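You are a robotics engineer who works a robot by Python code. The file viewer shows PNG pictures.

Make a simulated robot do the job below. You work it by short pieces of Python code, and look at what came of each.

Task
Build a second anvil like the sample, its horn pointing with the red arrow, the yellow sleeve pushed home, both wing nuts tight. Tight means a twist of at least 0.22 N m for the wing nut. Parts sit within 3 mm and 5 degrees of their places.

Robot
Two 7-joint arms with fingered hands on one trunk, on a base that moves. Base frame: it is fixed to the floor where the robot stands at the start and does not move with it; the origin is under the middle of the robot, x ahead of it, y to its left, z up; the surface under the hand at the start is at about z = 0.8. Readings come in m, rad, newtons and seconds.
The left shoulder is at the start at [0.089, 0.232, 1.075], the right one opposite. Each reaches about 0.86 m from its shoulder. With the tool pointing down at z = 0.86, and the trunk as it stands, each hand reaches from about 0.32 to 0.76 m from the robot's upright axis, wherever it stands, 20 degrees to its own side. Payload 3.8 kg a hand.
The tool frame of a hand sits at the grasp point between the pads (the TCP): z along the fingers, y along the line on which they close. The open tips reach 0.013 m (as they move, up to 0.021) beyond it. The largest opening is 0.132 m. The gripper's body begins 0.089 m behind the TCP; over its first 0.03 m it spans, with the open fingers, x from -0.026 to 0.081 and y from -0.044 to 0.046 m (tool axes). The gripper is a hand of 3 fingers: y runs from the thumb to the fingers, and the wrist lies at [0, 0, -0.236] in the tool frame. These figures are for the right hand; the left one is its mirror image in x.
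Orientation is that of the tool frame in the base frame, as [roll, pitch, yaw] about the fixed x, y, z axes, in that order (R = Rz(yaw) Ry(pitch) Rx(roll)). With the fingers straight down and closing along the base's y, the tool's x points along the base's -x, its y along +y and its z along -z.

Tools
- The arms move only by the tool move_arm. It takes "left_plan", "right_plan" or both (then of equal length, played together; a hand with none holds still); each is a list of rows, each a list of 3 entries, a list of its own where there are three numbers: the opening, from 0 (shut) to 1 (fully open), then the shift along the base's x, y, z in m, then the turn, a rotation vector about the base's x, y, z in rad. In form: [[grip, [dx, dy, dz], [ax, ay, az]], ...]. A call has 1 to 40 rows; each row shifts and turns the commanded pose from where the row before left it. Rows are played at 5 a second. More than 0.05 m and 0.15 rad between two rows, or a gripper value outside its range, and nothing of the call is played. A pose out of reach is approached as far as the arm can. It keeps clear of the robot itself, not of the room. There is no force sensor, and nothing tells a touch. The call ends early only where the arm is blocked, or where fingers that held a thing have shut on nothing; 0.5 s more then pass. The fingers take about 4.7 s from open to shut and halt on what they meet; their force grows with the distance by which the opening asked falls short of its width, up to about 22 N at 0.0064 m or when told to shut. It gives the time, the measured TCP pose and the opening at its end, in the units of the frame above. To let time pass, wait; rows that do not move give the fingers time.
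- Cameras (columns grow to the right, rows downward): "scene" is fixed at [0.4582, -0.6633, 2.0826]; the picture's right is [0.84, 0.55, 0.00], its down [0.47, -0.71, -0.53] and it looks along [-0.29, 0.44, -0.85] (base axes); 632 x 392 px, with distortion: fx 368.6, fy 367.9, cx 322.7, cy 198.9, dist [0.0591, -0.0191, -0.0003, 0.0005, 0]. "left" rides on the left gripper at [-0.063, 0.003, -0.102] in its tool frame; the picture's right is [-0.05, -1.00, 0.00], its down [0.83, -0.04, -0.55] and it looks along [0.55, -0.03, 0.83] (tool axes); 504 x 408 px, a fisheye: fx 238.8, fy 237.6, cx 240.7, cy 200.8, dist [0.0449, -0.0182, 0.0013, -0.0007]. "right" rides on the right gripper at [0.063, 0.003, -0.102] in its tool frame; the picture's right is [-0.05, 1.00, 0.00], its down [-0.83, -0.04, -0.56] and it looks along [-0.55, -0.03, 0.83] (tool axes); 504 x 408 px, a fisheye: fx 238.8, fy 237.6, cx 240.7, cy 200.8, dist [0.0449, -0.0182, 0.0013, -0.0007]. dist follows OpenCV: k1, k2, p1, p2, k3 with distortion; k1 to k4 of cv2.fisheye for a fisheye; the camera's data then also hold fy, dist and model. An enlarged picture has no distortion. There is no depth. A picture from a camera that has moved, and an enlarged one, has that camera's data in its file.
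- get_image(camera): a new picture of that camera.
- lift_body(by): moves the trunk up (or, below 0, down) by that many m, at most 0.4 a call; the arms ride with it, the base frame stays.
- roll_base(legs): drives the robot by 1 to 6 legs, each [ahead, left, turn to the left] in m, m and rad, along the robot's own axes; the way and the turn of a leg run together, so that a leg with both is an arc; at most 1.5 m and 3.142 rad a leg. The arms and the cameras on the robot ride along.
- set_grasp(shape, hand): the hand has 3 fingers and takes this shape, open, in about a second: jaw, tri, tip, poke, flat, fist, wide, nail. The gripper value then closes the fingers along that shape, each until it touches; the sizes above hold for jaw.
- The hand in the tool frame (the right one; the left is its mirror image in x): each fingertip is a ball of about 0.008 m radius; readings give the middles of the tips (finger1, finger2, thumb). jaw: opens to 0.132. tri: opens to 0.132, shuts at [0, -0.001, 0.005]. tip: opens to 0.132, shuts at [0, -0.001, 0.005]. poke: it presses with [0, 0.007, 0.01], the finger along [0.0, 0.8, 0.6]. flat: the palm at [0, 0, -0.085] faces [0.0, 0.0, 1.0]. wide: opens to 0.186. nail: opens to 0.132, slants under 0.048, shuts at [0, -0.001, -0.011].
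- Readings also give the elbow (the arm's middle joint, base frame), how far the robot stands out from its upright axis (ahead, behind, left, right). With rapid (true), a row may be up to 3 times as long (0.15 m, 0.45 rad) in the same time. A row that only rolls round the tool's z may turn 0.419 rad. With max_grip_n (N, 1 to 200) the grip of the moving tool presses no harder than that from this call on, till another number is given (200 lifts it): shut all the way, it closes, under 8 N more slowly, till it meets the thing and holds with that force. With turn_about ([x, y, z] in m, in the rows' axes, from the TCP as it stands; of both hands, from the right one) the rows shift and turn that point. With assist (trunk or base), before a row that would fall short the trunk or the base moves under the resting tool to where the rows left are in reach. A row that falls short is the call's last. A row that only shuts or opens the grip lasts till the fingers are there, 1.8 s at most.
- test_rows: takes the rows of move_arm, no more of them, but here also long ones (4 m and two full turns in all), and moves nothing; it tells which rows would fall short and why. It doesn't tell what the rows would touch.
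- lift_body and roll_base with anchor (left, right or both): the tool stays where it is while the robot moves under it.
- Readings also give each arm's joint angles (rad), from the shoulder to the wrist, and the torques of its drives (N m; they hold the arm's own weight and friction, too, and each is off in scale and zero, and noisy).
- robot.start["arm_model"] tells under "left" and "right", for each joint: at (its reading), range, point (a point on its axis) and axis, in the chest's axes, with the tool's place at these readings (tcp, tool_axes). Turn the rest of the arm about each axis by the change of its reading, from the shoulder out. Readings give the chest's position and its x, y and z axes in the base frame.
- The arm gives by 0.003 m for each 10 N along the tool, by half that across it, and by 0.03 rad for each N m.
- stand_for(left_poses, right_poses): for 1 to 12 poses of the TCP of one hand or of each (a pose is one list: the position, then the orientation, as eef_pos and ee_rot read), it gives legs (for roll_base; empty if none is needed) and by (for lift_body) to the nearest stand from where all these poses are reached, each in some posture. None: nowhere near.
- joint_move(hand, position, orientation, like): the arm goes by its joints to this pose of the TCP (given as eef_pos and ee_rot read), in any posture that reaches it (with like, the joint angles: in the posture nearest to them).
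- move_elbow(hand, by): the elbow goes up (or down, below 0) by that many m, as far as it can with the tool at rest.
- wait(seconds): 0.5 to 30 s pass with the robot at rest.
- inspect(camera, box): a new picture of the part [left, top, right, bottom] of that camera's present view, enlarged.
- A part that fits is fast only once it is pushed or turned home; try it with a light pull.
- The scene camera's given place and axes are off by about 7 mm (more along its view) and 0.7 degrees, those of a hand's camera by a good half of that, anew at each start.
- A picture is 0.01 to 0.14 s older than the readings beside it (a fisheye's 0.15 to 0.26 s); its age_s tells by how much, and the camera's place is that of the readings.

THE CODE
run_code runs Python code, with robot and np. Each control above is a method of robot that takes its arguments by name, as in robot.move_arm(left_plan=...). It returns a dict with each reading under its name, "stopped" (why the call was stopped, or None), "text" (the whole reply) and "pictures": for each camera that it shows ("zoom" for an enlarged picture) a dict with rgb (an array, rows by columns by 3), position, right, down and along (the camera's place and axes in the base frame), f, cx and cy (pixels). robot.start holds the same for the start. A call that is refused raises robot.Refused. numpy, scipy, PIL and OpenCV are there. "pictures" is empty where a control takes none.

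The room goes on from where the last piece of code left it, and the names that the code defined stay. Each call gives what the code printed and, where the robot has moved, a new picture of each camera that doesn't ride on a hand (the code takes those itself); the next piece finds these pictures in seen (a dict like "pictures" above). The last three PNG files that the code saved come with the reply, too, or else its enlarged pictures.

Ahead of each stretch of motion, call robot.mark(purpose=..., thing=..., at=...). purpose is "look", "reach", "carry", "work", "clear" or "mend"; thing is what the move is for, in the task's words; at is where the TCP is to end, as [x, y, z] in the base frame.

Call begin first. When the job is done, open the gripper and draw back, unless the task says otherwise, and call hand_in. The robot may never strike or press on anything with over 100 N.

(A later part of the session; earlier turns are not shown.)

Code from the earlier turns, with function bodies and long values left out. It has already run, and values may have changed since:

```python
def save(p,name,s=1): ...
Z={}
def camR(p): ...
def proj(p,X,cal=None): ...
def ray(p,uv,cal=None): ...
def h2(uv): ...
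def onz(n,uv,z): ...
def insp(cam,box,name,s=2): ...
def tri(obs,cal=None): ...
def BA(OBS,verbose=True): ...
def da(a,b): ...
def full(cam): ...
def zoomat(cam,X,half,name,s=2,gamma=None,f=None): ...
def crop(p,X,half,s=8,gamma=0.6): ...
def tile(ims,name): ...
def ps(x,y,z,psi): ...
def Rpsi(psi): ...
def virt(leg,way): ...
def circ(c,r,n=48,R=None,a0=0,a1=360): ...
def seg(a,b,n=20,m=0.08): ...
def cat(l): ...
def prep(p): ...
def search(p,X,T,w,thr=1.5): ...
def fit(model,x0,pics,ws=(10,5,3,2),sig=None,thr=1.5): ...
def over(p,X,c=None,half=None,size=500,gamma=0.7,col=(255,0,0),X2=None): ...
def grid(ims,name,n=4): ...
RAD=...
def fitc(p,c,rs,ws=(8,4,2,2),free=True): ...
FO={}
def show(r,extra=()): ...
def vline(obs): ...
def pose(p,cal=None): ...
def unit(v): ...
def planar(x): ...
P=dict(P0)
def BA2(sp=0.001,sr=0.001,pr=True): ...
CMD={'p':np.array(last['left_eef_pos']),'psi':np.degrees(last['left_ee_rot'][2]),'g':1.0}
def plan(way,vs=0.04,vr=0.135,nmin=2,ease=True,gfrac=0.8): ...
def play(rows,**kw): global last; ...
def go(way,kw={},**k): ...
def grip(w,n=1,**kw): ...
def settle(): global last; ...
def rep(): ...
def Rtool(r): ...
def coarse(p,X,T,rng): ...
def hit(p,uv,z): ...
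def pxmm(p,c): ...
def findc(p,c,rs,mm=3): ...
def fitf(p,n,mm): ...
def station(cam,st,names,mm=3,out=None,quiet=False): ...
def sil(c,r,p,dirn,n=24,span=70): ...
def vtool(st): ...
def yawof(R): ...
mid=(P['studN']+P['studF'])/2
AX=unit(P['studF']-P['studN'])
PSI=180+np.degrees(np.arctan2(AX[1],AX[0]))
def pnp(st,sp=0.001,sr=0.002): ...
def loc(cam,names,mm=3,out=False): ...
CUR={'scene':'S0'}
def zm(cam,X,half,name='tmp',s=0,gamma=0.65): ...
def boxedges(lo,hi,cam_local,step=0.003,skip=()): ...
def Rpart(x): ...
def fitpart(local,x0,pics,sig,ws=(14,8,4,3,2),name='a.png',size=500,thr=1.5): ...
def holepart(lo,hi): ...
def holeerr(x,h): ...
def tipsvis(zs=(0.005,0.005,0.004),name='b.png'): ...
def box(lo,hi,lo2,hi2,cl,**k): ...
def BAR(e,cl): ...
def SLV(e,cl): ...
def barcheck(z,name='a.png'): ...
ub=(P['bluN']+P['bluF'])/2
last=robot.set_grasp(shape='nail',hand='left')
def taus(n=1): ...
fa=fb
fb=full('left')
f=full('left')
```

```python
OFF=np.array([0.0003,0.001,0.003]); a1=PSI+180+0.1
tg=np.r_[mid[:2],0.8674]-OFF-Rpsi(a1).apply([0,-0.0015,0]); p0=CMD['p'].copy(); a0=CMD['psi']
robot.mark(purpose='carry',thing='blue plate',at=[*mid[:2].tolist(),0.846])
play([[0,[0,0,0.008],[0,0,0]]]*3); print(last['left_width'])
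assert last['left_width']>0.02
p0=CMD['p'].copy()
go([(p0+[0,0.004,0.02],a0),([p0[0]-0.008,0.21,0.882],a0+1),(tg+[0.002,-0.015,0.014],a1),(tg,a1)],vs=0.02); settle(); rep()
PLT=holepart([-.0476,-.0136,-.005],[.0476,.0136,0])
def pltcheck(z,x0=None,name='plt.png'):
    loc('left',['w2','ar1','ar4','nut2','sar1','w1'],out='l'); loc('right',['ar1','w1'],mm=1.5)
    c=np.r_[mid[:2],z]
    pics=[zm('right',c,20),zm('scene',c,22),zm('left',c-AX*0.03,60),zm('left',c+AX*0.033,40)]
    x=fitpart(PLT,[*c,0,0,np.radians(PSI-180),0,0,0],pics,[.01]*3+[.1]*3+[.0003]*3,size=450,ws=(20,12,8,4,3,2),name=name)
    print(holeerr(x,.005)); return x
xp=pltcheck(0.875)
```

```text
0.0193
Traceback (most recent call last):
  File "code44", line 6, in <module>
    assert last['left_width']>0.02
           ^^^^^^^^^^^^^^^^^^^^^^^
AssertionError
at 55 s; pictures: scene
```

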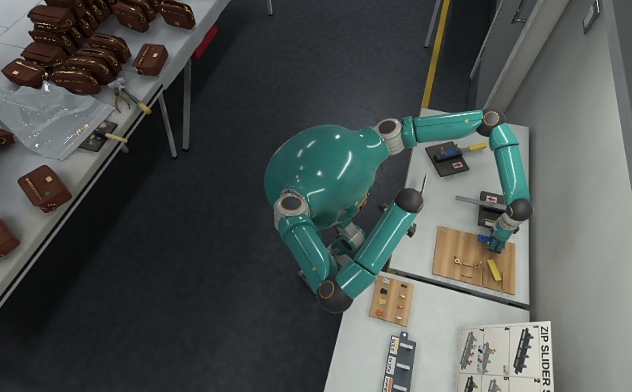

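```python
settle(); rep()
f=full('left'); save(f,'left.png',2)
c=np.r_[ub[:2],0.836]
zoomat('scene',c,18,'s.png'[:-4],gamma=0.6); zoomat('left',c,75,'l2',gamma=0.6);
```

```text
t 55.3 cmd [0.6441 0.1535 0.8268] 374.64 | read [0.6432, 0.1517, 0.8281] [-3.14, -0.003, 0.25] 14.32 w 0.0193
  tips [[-0.0117, 0.0175, -0.011], [0.0122, 0.0166, -0.0107], [0.0006, -0.0223, -0.0112]] q [2.32, 1.285, -2.033, 1.573, -1.199, 1.18, 2.674] tau [19.66, 0.35, 7.66, -2.87, 0.03, -0.1, 0.01] elbow [0.4416, 0.3429, 1.1668] chest [0.0638, -0.0143, 1.0572]
at 55 s; pictures: scene, left.png, s.png, l2.png
```

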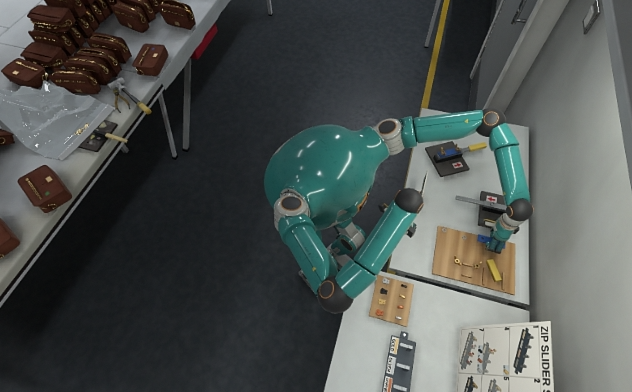

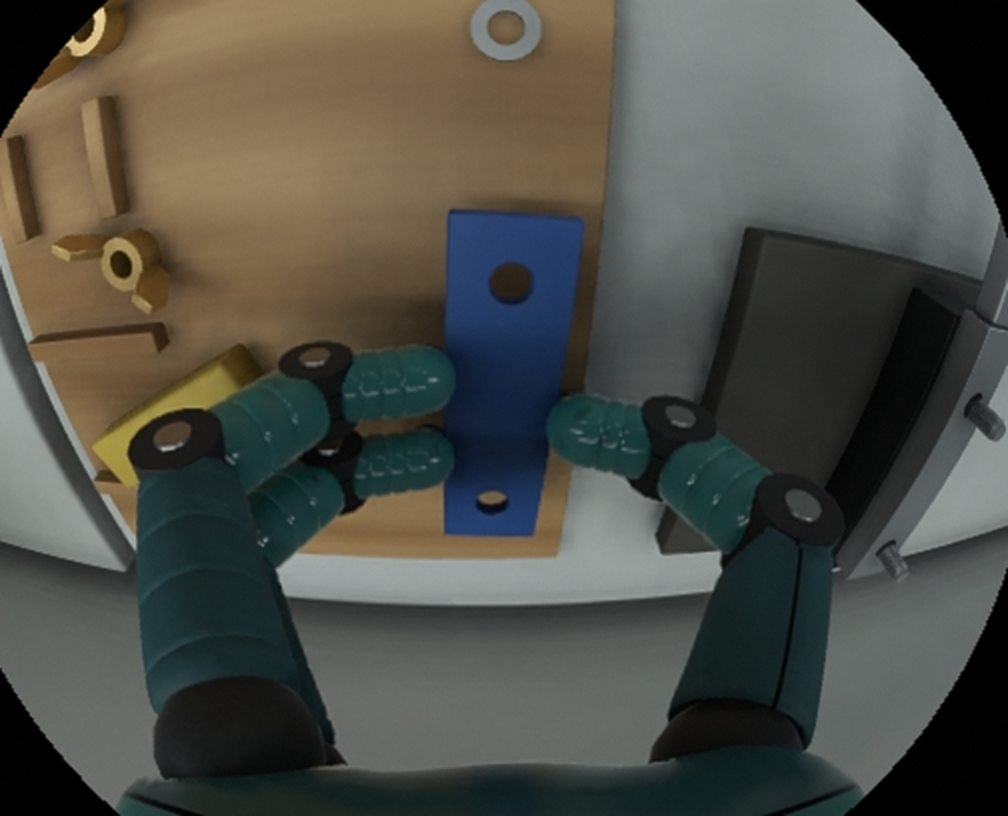

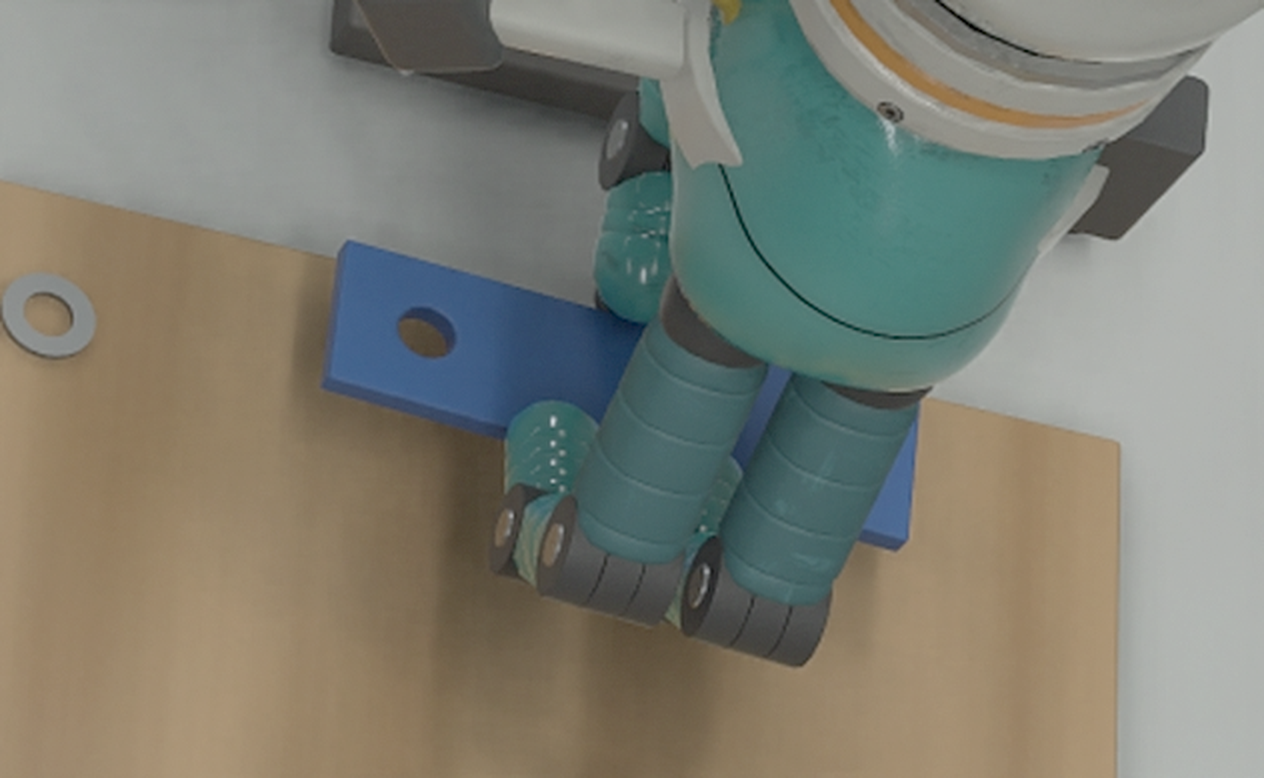

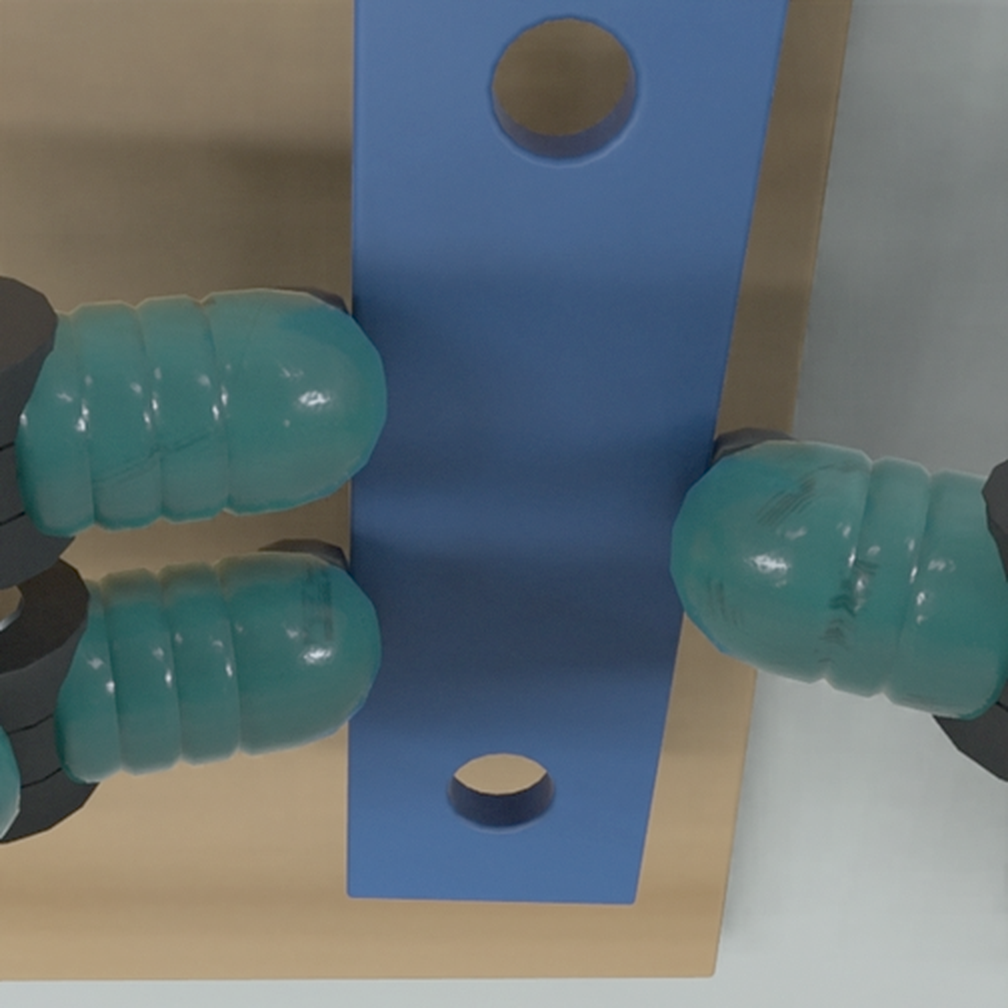

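```python
PLT=holepart([-.0476,-.0136,-.005],[.0476,.0136,0])
loc('left',['w2','nut2','studN','studF'])
pics=[zm('scene',c,22),zm('left',c-AX*0.03,60),zm('left',c+AX*0.033,40)]
xp=fitpart(PLT,[c[0],c[1],0.834,0,0,np.radians(14.4),0,0,0],pics,[.01]*3+[.1]*3+[.0002]*3,ws=(24,12,8,4,3,2),name=None)
t,R=vtool(CUR['left']); inh=R.T@(xp[:3]-t); print('in hand',inh)
assert abs(inh[2]+0.005)<0.003 and np.hypot(*inh[:2])<0.004
a1=CMD['psi']+(PSI-180)-np.degrees(xp[5]); a0=CMD['psi']
tg=np.r_[mid[:2],0.8639+0.005+0.005]-OFF-Rpsi(a1).apply(inh)
p0=CMD['p'].copy()
go([(p0+[0,0.004,0.02],a0),([p0[0]-0.008,0.21,0.882],a0+1),(tg+[0.002,-0.015,0.010],a1),(tg,a1)],vs=0.018); settle(); rep()
def pltcheck(z,x0=None,name='plt.png'):
    loc('left',['w2','ar1','ar4','nut2','sar1','w1'],out='l'); loc('right',['ar1','w1'],mm=1.5)
    c=np.r_[mid[:2],z]
    pics=[zm('right',c,20),zm('scene',c,22),zm('left',c-AX*0.03,60),zm('left',c+AX*0.033,40)]
    x=fitpart(PLT,[*c,0,0,np.radians(PSI-180),0,0,0],pics,[.01]*3+[.1]*3+[.0003]*3,size=450,ws=(20,12,8,4,3,2),name=name)
    print(holeerr(x,.005)); return x
xp=pltcheck(0.874)
```

```text
L17 w2 [1.17 1.4 ] dr 0.05 (0.47, 50, 68) BAD
studN out
pnp L17 2 [-0.87 -1.22  1.19 -1.39 -0.09  1.03] max 1.2
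  vtool [0.6439 0.155  0.8299] 14.36 z [ 0.0039  0.0015 -1.    ] OFF [-0.2   1.48  3.07]
fit [0.6444 0.156  0.8342] rpy [-0.45  0.31 14.39] extra [ 0.26  0.57 -0.52] (0.4, 248, 336)
in hand [ 0.0008 -0.0009 -0.0043]
t 58.8 cmd [0.6205 0.3028 0.8666] 376.73 | read [0.6211, 0.303, 0.8666] [-3.14, -0.003, 0.291] 16.67 w 0.0192
  tips [[-0.0117, 0.0175, -0.011], [0.0122, 0.0166, -0.0107], [0.0006, -0.0223, -0.0112]] q [2.412, 1.66, -2.079, 1.632, -1.253, 1.321, 2.443] tau [14.32, -3.35, 8.12, -2.59, 0.04, -0.08, 0.02] elbow [0.3613, 0.4384, 1.1706] chest [0.0638, -0.0143, 1.0574]
nut2 out
L18 sar1 [ 2.03 -6.92] dr 0.0 (0.0, 2, 2) BAD
w1 out
pnp L18 3 [ 0.75  0.14  1.36 -0.5  -0.44 -1.03] max 1.4
  vtool [0.6212 0.3034 0.8686] 16.66 z [ 0.0008  0.0008 -1.    ] OFF [0.71 0.66 1.99]
pnp R9 2 [ 0.54 -0.36  0.07 -0.56 -0.71  0.15] max 0.5
fit [0.6218 0.3045 0.8728] rpy [-0.69  0.4  16.68] extra [ 0.2   0.58 -0.5 ] (0.47, 364, 506)
studN hole bottom - stud top: along 0.26 across -0.60 up 4.10
studF hole bottom - stud top: along 0.26 across -0.36 up 3.65
(array([ 0.0004, -0.0004,  0.0039]), np.float64(0.20627911392388754))
at 59 s; pictures: scene, l.png, plt.png
```

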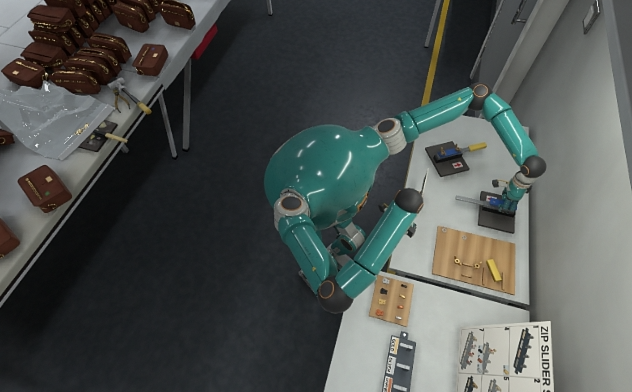

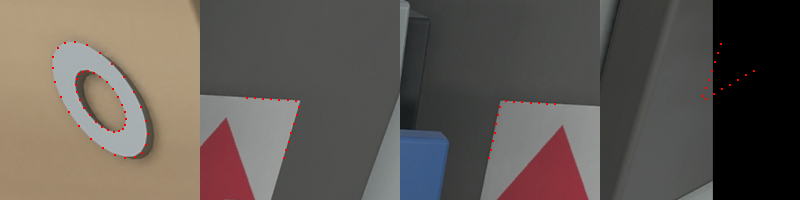

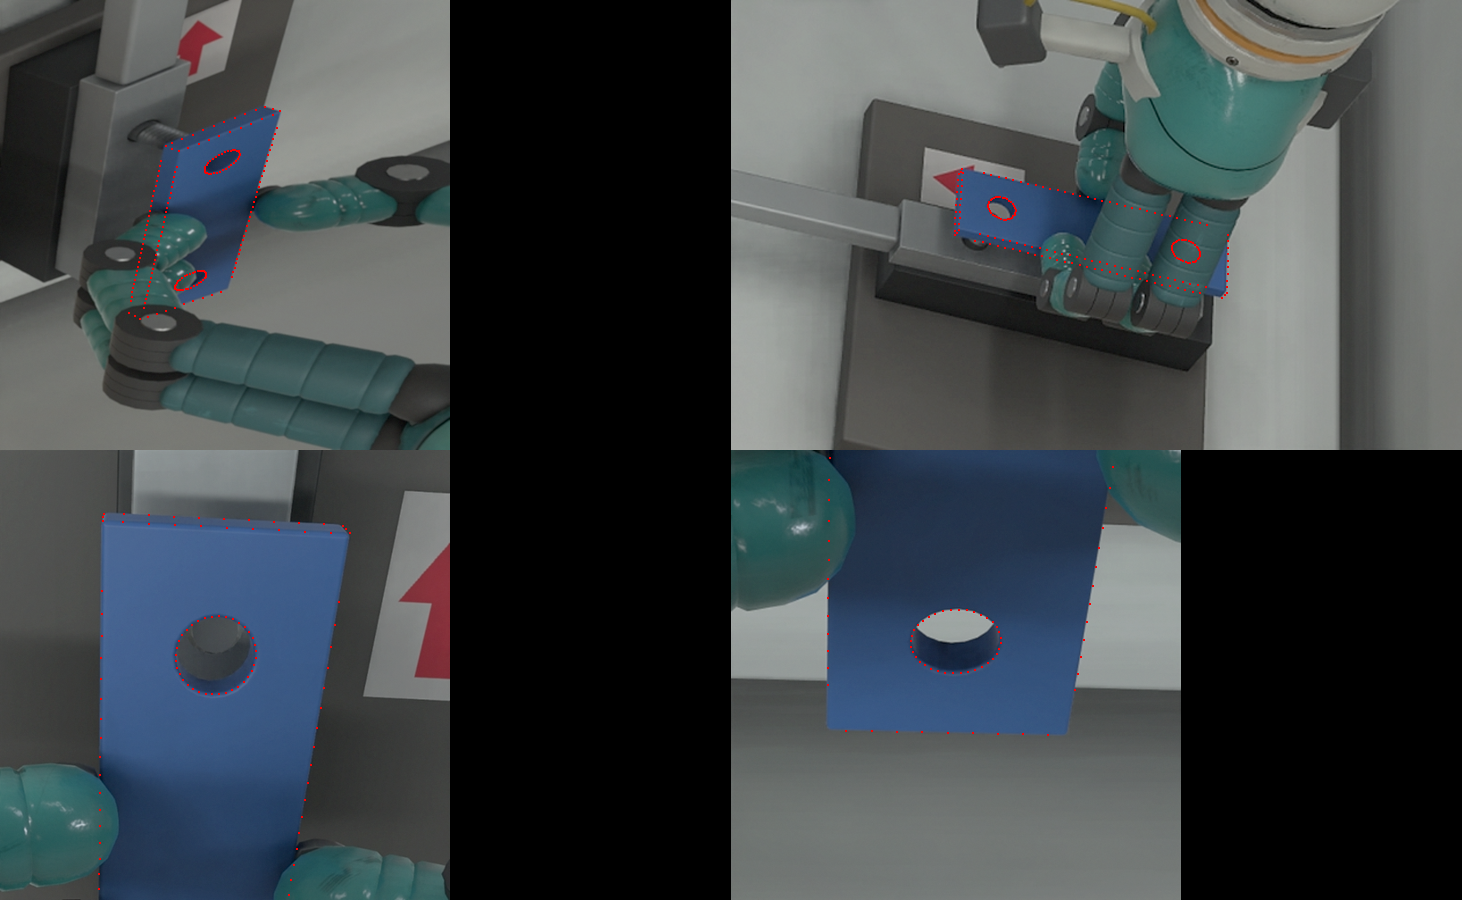

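```python
p0=CMD['p']-[0.0004,-0.0003,0]
go([(p0-[0,0,0.002],CMD['psi']-0.1),(p0-[0,0,0.0183],CMD['psi']-0.15)],vs=0.003); settle(); rep()
xp=pltcheck(0.855)
station('left',CUR['left'],['studN','studF'],mm=1.5,out=False)
```

```text
t 61.2 cmd [0.6201 0.3031 0.8483] 376.58 | read [0.6196, 0.3019, 0.8501] [-3.14, -0.003, 0.291] 16.67 w 0.0192
  tips [[-0.0117, 0.0175, -0.011], [0.0122, 0.0166, -0.0107], [0.0006, -0.0223, -0.0112]] q [2.375, 1.655, -2.084, 1.642, -1.262, 1.276, 2.449] tau [14.39, -2.31, 8.15, -2.73, 0.03, -0.1, 0.01] elbow [0.3648, 0.4376, 1.1649] chest [0.0638, -0.0143, 1.0574]
nut2 out
Traceback (most recent call last):
  File "code26", line 13, in loc
    st=cam[0].upper()+str(cnt[cam]); cnt[cam]+=1; station(cam,st,names,mm,out=out,quiet=True); pnp(st); CUR[cam]=st; return st
                                                  ~~~~~~~^^^^^^^^^^^^^^^^^^^^^^^^^^^^^^^^^^^^
  File "code22", line 34, in station
    p=zoomat(cam,P[n],min(26 if cam=='scene' else max(10,240*0.03/dist),u,v,W-u,H-v),st+'_'+n,0,f=f); p['st']=st
  File "code7", line 8, in zoomat
    p=insp(cam,[max(0,u-half),max(0,v-half),min(W,u+half),min(H,v+half)],name,0)
  File "code5", line 32, in insp
    r=robot.inspect(camera=cam,box=[int(round(b)) for b in box]); p=r['pictures']['zoom']; p['cam']=cam; Z[name]=p
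Refused: the op, or a key or number that it needs
at 61 s; pictures: scene, 543_zoom.png, 544_zoom.png, 545_zoom.png
```

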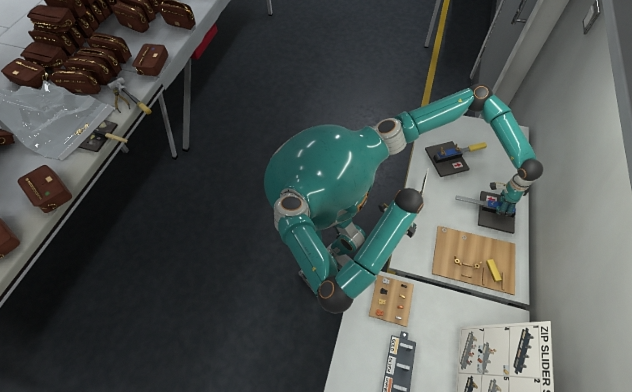

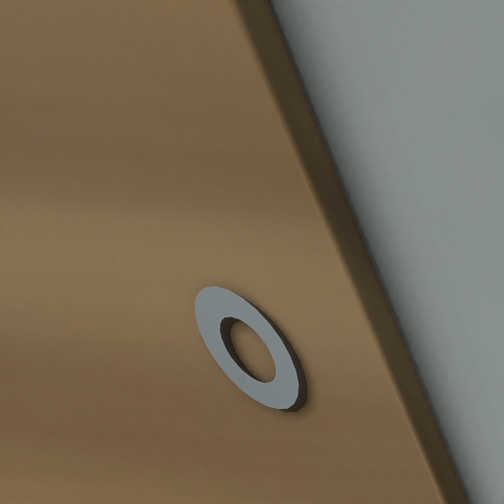

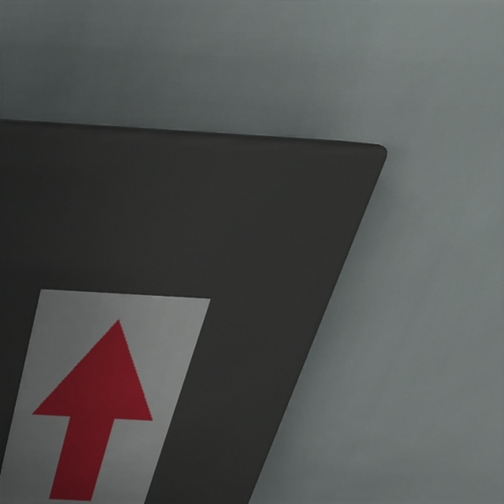

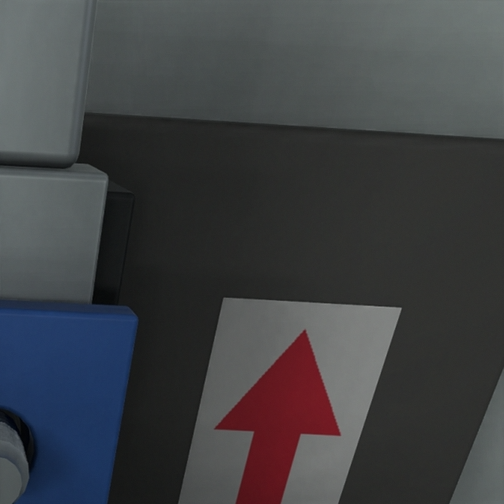

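```python
FO.pop('L19',None)
def pltcheck(z,x0=None,name='plt2.png'):
    loc('left',['w2','ar1','ar4','studN','studF'],out='l'); loc('right',['ar1','w1','studN'],mm=1.5)
    c=np.r_[mid[:2],z]
    pics=[zm('right',c,20),zm('scene',c,22),zm('left',c-AX*0.03,60),zm('left',c+AX*0.033,40)]
    x=fitpart(PLT,[*c,0,0,np.radians(PSI-180),0,0,0],pics,[.01]*3+[.1]*3+[.0003]*3,size=450,ws=(20,12,8,4,3,2),name=name)
    print(holeerr(x,.005)); return x
xp=pltcheck(0.855)
```

```text
pnp L20 5 [-0.64 -0.86 -0.29 -1.16 -0.48  0.06] max 0.9
  vtool [0.62   0.3039 0.8513] 16.64 z [ 0.0016  0.0006 -1.    ] OFF [-0.09  0.81  3.08]
pnp R10 3 [ 0.74 -0.56  0.1  -0.07  0.09  0.16] max 0.7
fit [0.6209 0.3051 0.8553] rpy [-0.4   0.57 16.66] extra [0.92 0.68 0.82] (0.72, 287, 492)
studN hole bottom - stud top: along -0.37 across 0.23 up -13.31
studF hole bottom - stud top: along -0.38 across 0.44 up -13.95
(array([-0.0005,  0.0002, -0.0136]), np.float64(0.18130907767525883))
at 61 s; pictures: l.png, plt2.png
```

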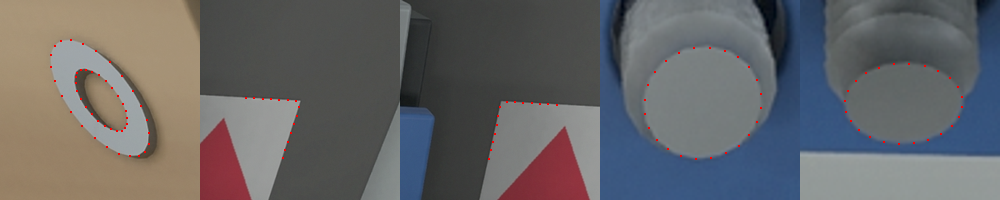

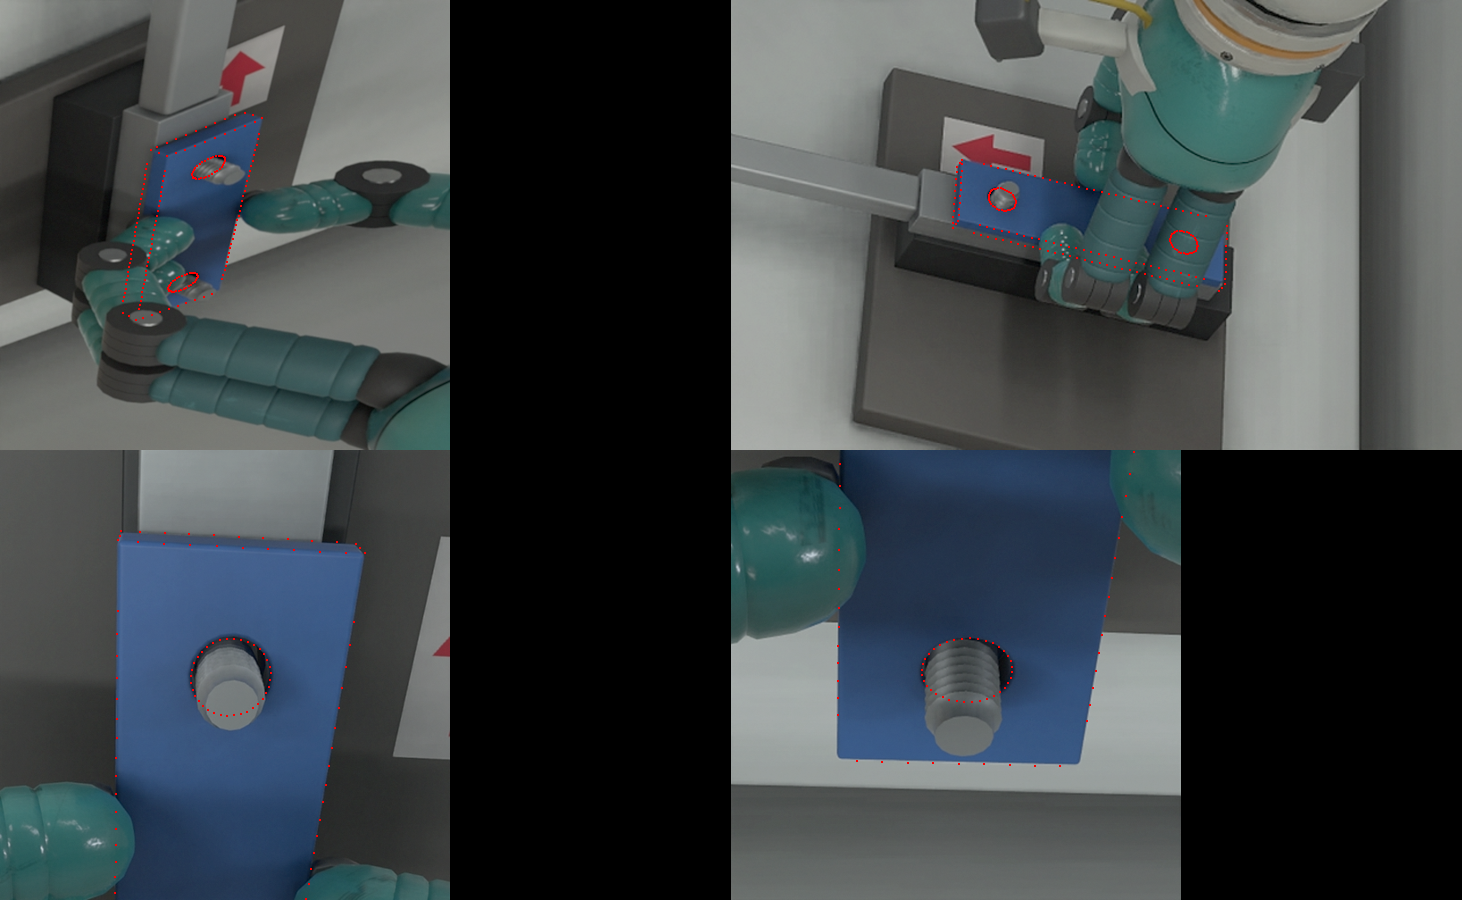

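```python
robot.mark(purpose='clear',thing='blue plate',at=(CMD['p']+[0,0,0.025]).tolist())
grip(0.032)
OFF=np.array([0.0,0.001,0.003]); ZB=0.8074
p0=CMD['p'].copy(); a0=CMD['psi']; a1=365
WIN=np.array([0.0003,0.0012,0])
tg=np.r_[P['w2'][:2],ZB+0.006]-OFF-Rpsi(a1).apply(WIN)
robot.mark(purpose='reach',thing='first washer',at=[*tg[:2].tolist(),0.804])
rows=plan([(p0+[0,0,0.018],a0),(p0+[-0.008,-0.035,0.028],a0-1,0.03),(tg+[0.004,0.014,0.028],a1+1,0.019),(tg,a1)],vs=0.025)
print(robot.test_rows(left_plan=rows)['text']); play(rows); settle(); rep()
loc('left',['w2','w1','nut1','nut2','studF'],out='l')
tv=tipsvis((-0.011,-0.011,-0.0115),None)
zm('left',P['w2'],60,'w',2);
```

```text
every row is in reach
left fingertips at the last pose, as now bent (base frame): [[0.549, 0.105, 0.821], [0.573, 0.107, 0.821], [0.557, 0.154, 0.822]]
t 65.6 cmd [0.5587 0.1306 0.8104] 365.0 | read [0.5583, 0.1296, 0.8113] [3.142, -0.003, 0.085] 4.87 w 0.0188
  tips [[-0.0119, 0.0179, -0.0094], [0.0123, 0.0179, -0.01], [0.0, -0.0176, -0.0113]] q [2.363, 1.356, -2.063, 1.936, -1.335, 1.103, 2.813] tau [16.57, -0.12, 7.28, -2.23, 0.06, -0.06, 0.0] elbow [0.4278, 0.3637, 1.1723] chest [0.0637, -0.0143, 1.0574]
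L21 w2 [3.25 3.9 ] dr 0.28 (0.6, 15, 25) BAD
L21 w1 [ 0.8  -0.13] dr -0.07 (1.19, 42, 92) BAD
L21 nut2 [-2.83  4.14] dr 0.02 (0.26, 12, 17) BAD
pnp L21 2 [-0.67  0.11  2.14  1.58 -0.79 -0.16] max 2.1
  vtool [0.5593 0.1319 0.813 ] 4.87 z [ 0.0006  0.0036 -1.    ] OFF [0.57 1.35 2.56]
tip in vtool [-11.5  18.2   7.5] (0.55, 22, 33)
tip in vtool [11.1 18.5  7.4] (0.64, 24, 33)
tip in vtool [  0.5 -16.9   8.5] (0.61, 23, 33)
at 66 s; pictures: scene, l.png, w.png
```

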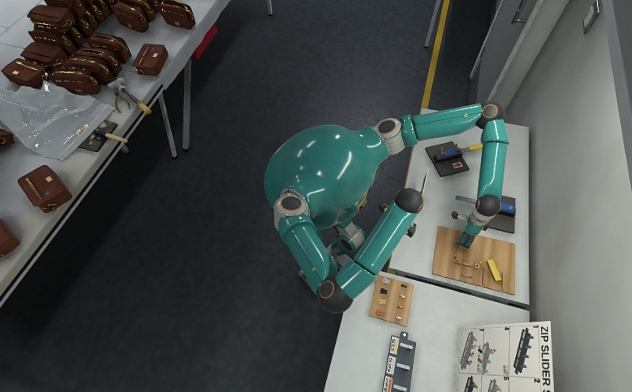

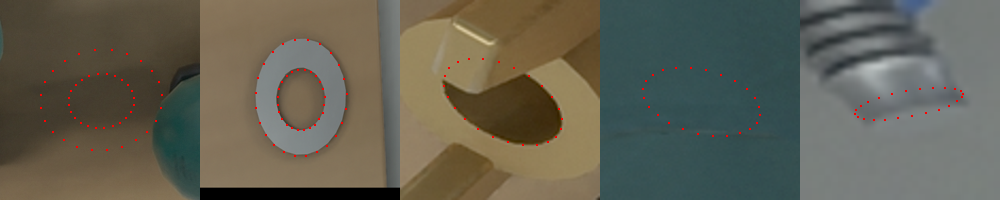

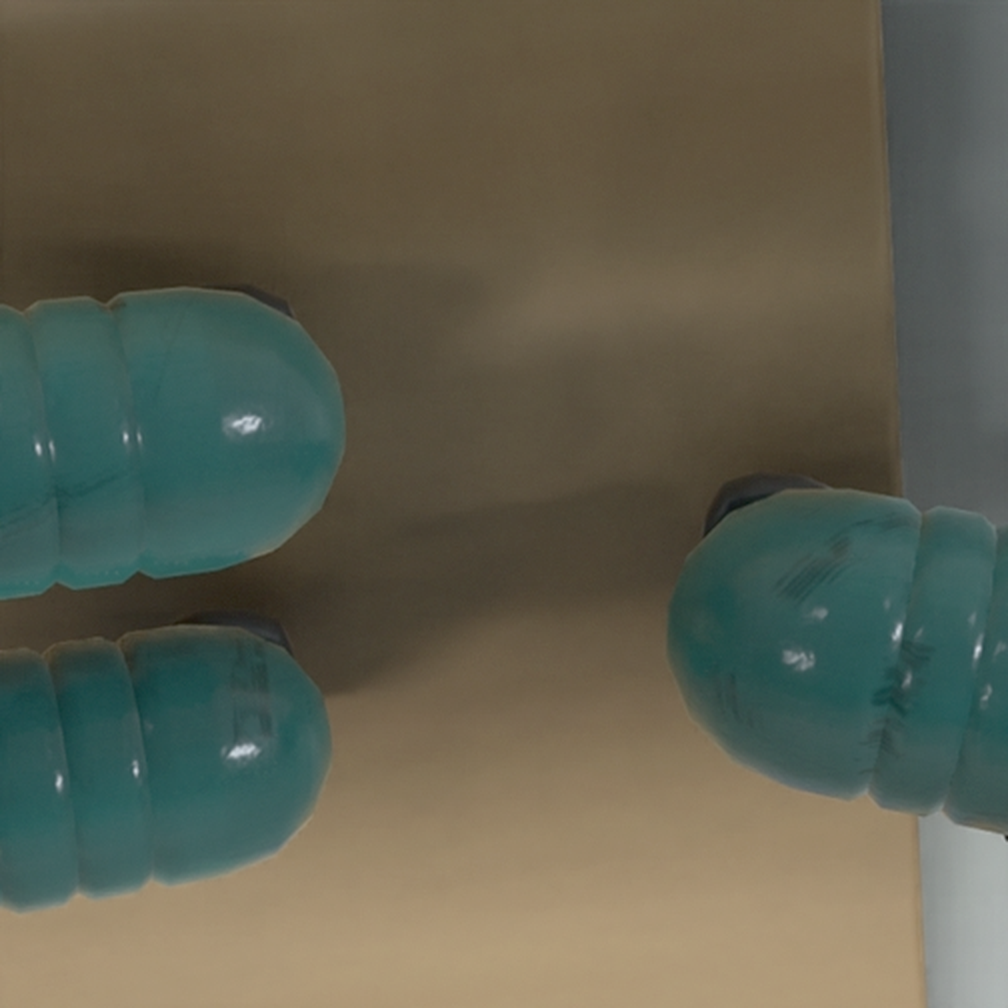

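```python
f=full('left'); save(f,'left.png',2)
insp('scene',[420,185,535,300],'S_now')
f=full('right'); save(f,'right.png',2)
print(np.array([r[1] for r in rows]).cumsum(0)+p0)
```

```text
[[0.6201 0.3031 0.8603]
 [0.6169 0.2878 0.8739]
 [0.6111 0.2646 0.8762]
 [0.6034 0.2418 0.8745]
 [0.5945 0.2198 0.8706]
 [0.5852 0.1983 0.865 ]
 [0.5759 0.1774 0.8574]
 [0.5674 0.1573 0.8474]
 [0.5613 0.1398 0.8324]
 [0.5593 0.133  0.8172]
 [0.5587 0.1306 0.8104]]
at 66 s; pictures: left.png, S_now.png, right.png
```

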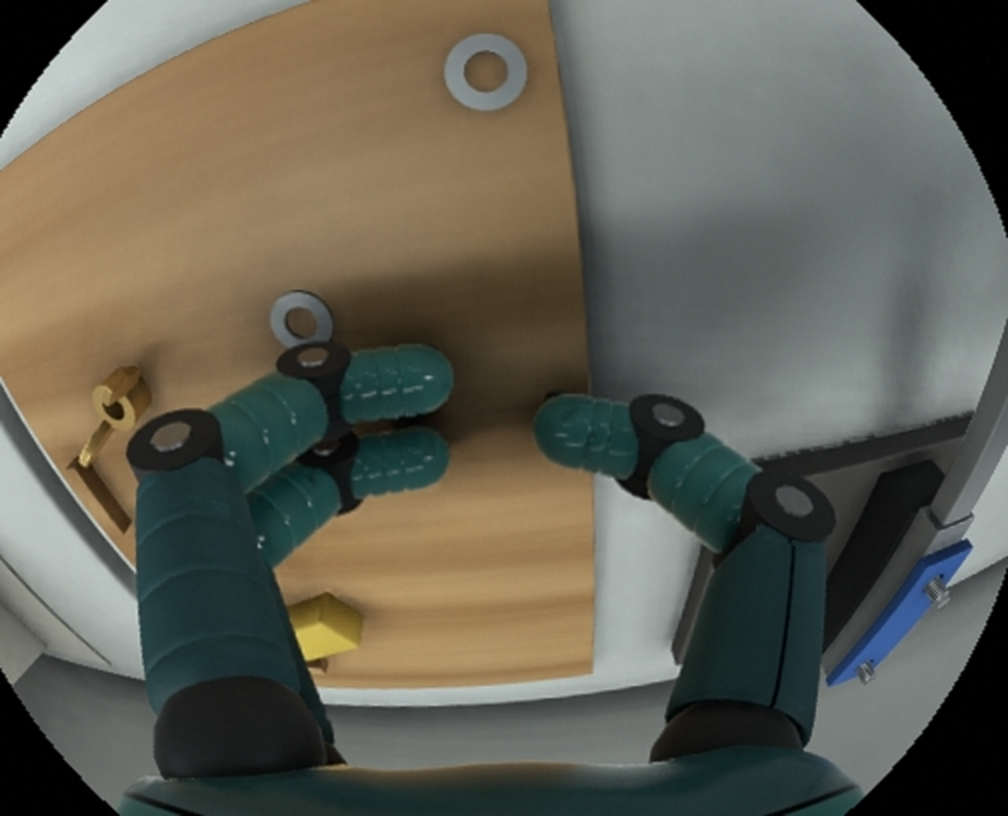

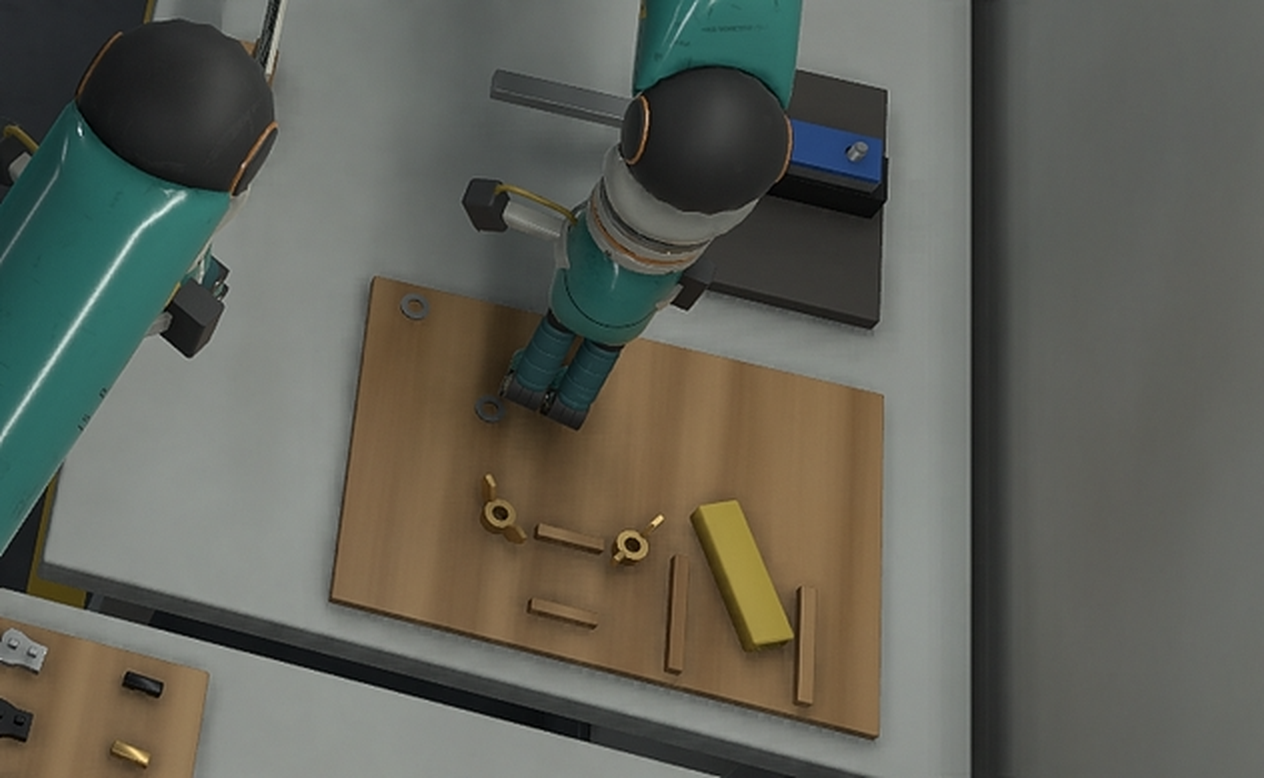

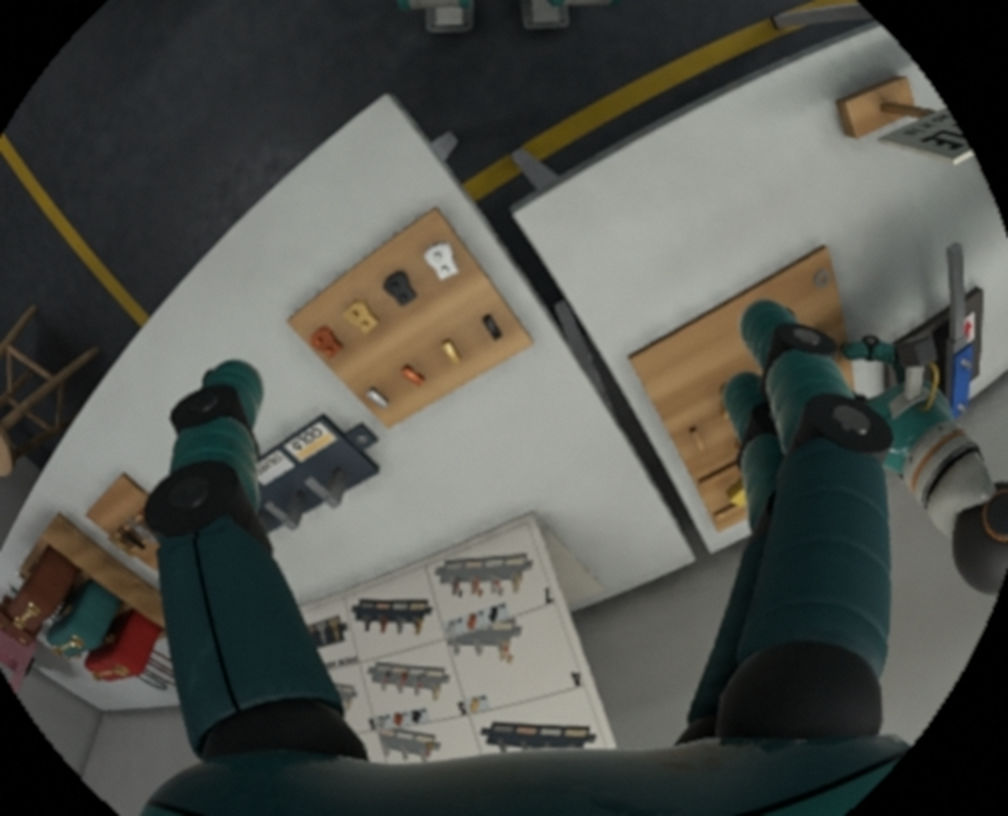

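```python
FO['L21'].pop('studF',None)
Z['S_now']['st']='S0'; c=onz('S_now',(490,409),P['w2'][2]); print(c)
c,dr,q,_=findc(zm('scene',c,20),c,RAD['w2'],3); print(c,q)
P['w3']=c; RAD['w3']=RAD['w2']
for n in ['w1','nut1','nut2','studF']:
    cc,dr,q,_=findc(zm('scene',P[n],20),P[n],RAD[n],2); print(n,((cc-P[n])*1e3).round(2),q)
p0=CMD['p'].copy(); a0=CMD['psi']; a1=320
tg=np.r_[P['w3'][:2],ZB+0.007]-OFF-Rpsi(a1).apply(WIN)
robot.mark(purpose='mend',thing='first washer',at=[*tg[:2].tolist(),0.804])
go([((p0+tg)/2+[0,0,0.008],(a0+a1)/2),(tg,a1)],vs=0.01,vr=0.12); settle(); rep()
loc('left',['w3','w1','nut1','nut2'],out='l')
zm('left',P['w3'],60,'w',2);
```

```text
[0.5442 0.0816 0.8119]
[0.5445 0.0819 0.8119] (0.22, 98, 99)
w1 [ 0.   -0.12  0.  ] (0.21, 99, 99)
nut1 [ 0.   -0.09  0.  ] (0.07, 51, 51)
nut2 [-0.04  0.08  0.  ] (0.05, 51, 51)
studF [-0.01  0.07 -0.  ] (0.05, 51, 51)
t 68.2 cmd [0.545  0.082  0.8114] 320.0 | read [0.5441, 0.0797, 0.8125] [3.139, 0.0, -0.703] 319.72 w 0.0188
  tips [[-0.0119, 0.0179, -0.0094], [0.0123, 0.0179, -0.01], [0.0, -0.0176, -0.0113]] q [2.33, 1.25, -1.974, 1.944, -1.34, 1.121, 2.157] tau [18.22, 1.45, 7.29, -2.23, 0.05, -0.09, 0.03] elbow [0.4418, 0.3319, 1.173] chest [0.0637, -0.0143, 1.0576]
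pnp L22 4 [ 0.01  0.03  0.92 -0.3  -0.2  -1.13] max 0.9
  vtool [0.5457 0.0826 0.814 ] 319.77 z [-0.0031  0.0007 -1.    ] OFF [0.74 0.6  2.58]
at 68 s; pictures: scene, l.png, w.png
```

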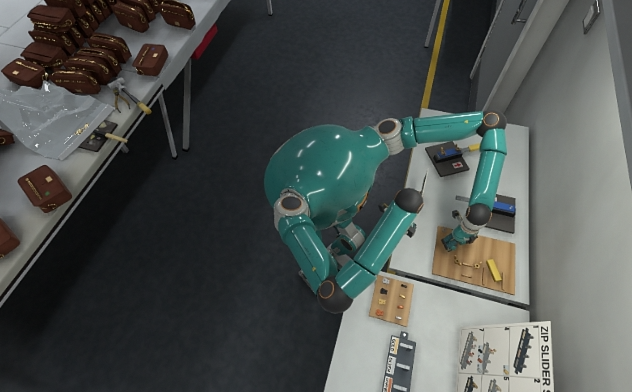

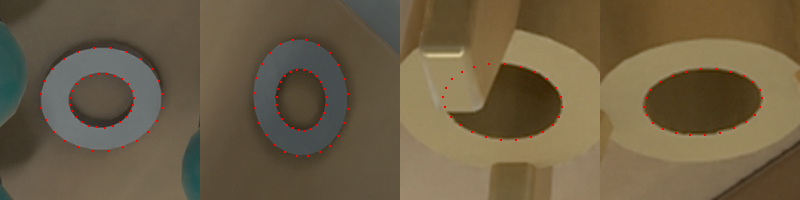

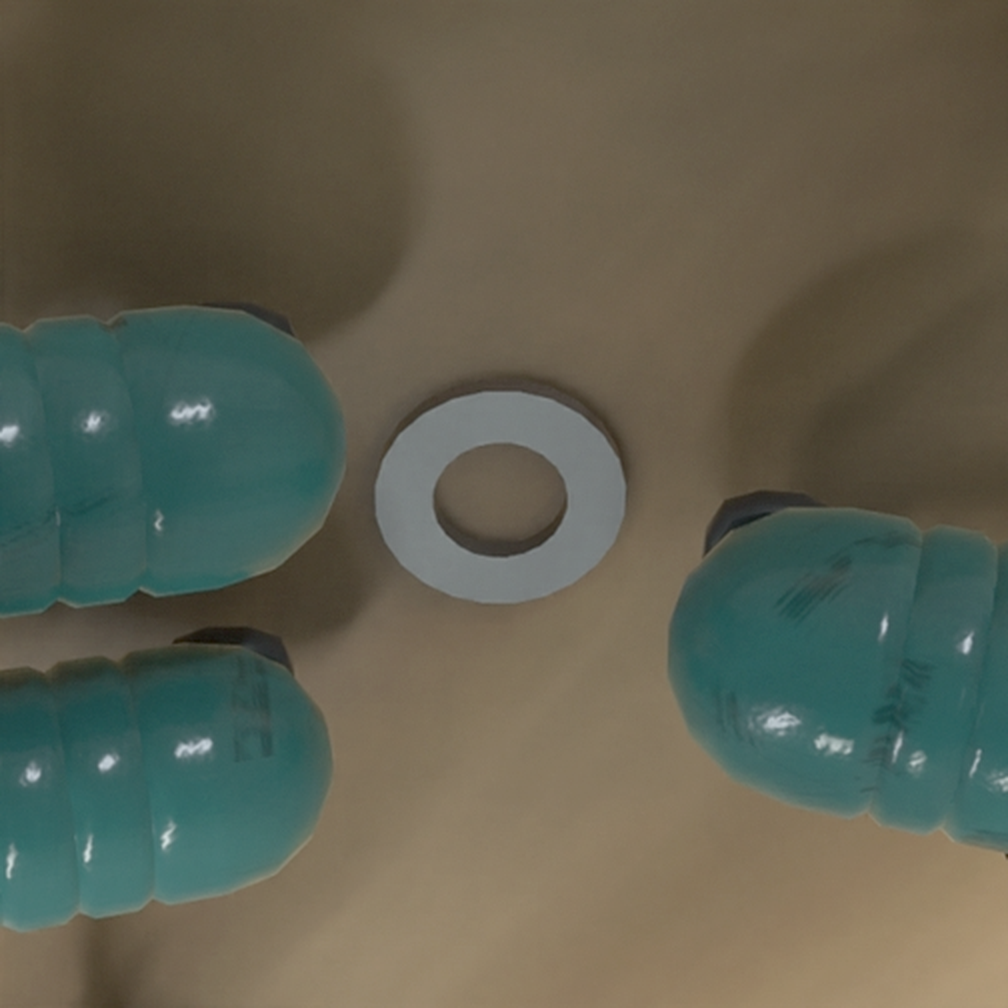

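```python
robot.mark(purpose='reach',thing='first washer',at=[*tg[:2].tolist(),0.804])
t,R=vtool(CUR['left']); d=P['w3']-t-R@np.array([0.0001,0.0012,0]); d[2]=ZB-t[2]-0.0017
fa=full('left')
go([(CMD['p']+d,CMD['psi'])],vs=0.003); settle(); rep()
loc('left',['w3','w1','nut1','nut2'])
fb=full('left'); save({'rgb':np.clip(128+3*(fb['rgb'].astype(float)-fa['rgb']),0,255)},'d.png',2)
zm('left',P['w3'],60,'w',2);
```

```text
t 70.1 cmd [0.5444 0.0823 0.8031] 320.0 | read [0.5448, 0.0807, 0.8038] [3.138, -0.002, -0.703] 319.72 w 0.019
  tips [[-0.0118, 0.0165, -0.0115], [0.0115, 0.0173, -0.0115], [0.0002, -0.0191, -0.0127]] q [2.314, 1.246, -1.977, 1.943, -1.353, 1.105, 2.161] tau [16.27, 0.47, 6.24, -2.41, -0.1, 0.06, -0.01] elbow [0.4443, 0.3339, 1.1701] chest [0.0634, -0.0144, 1.0576]
L23 w1 [-0.26  0.23] dr -0.03 (0.74, 61, 99) BAD
pnp L23 3 [ 0.28 -0.26  1.41 -0.23 -1.56 -0.15] max 1.4
  vtool [0.5459 0.0836 0.8069] 319.79 z [-0.0031 -0.0014 -1.    ] OFF [1.49 1.27 3.82]
at 70 s; pictures: scene, d.png, w.png
```

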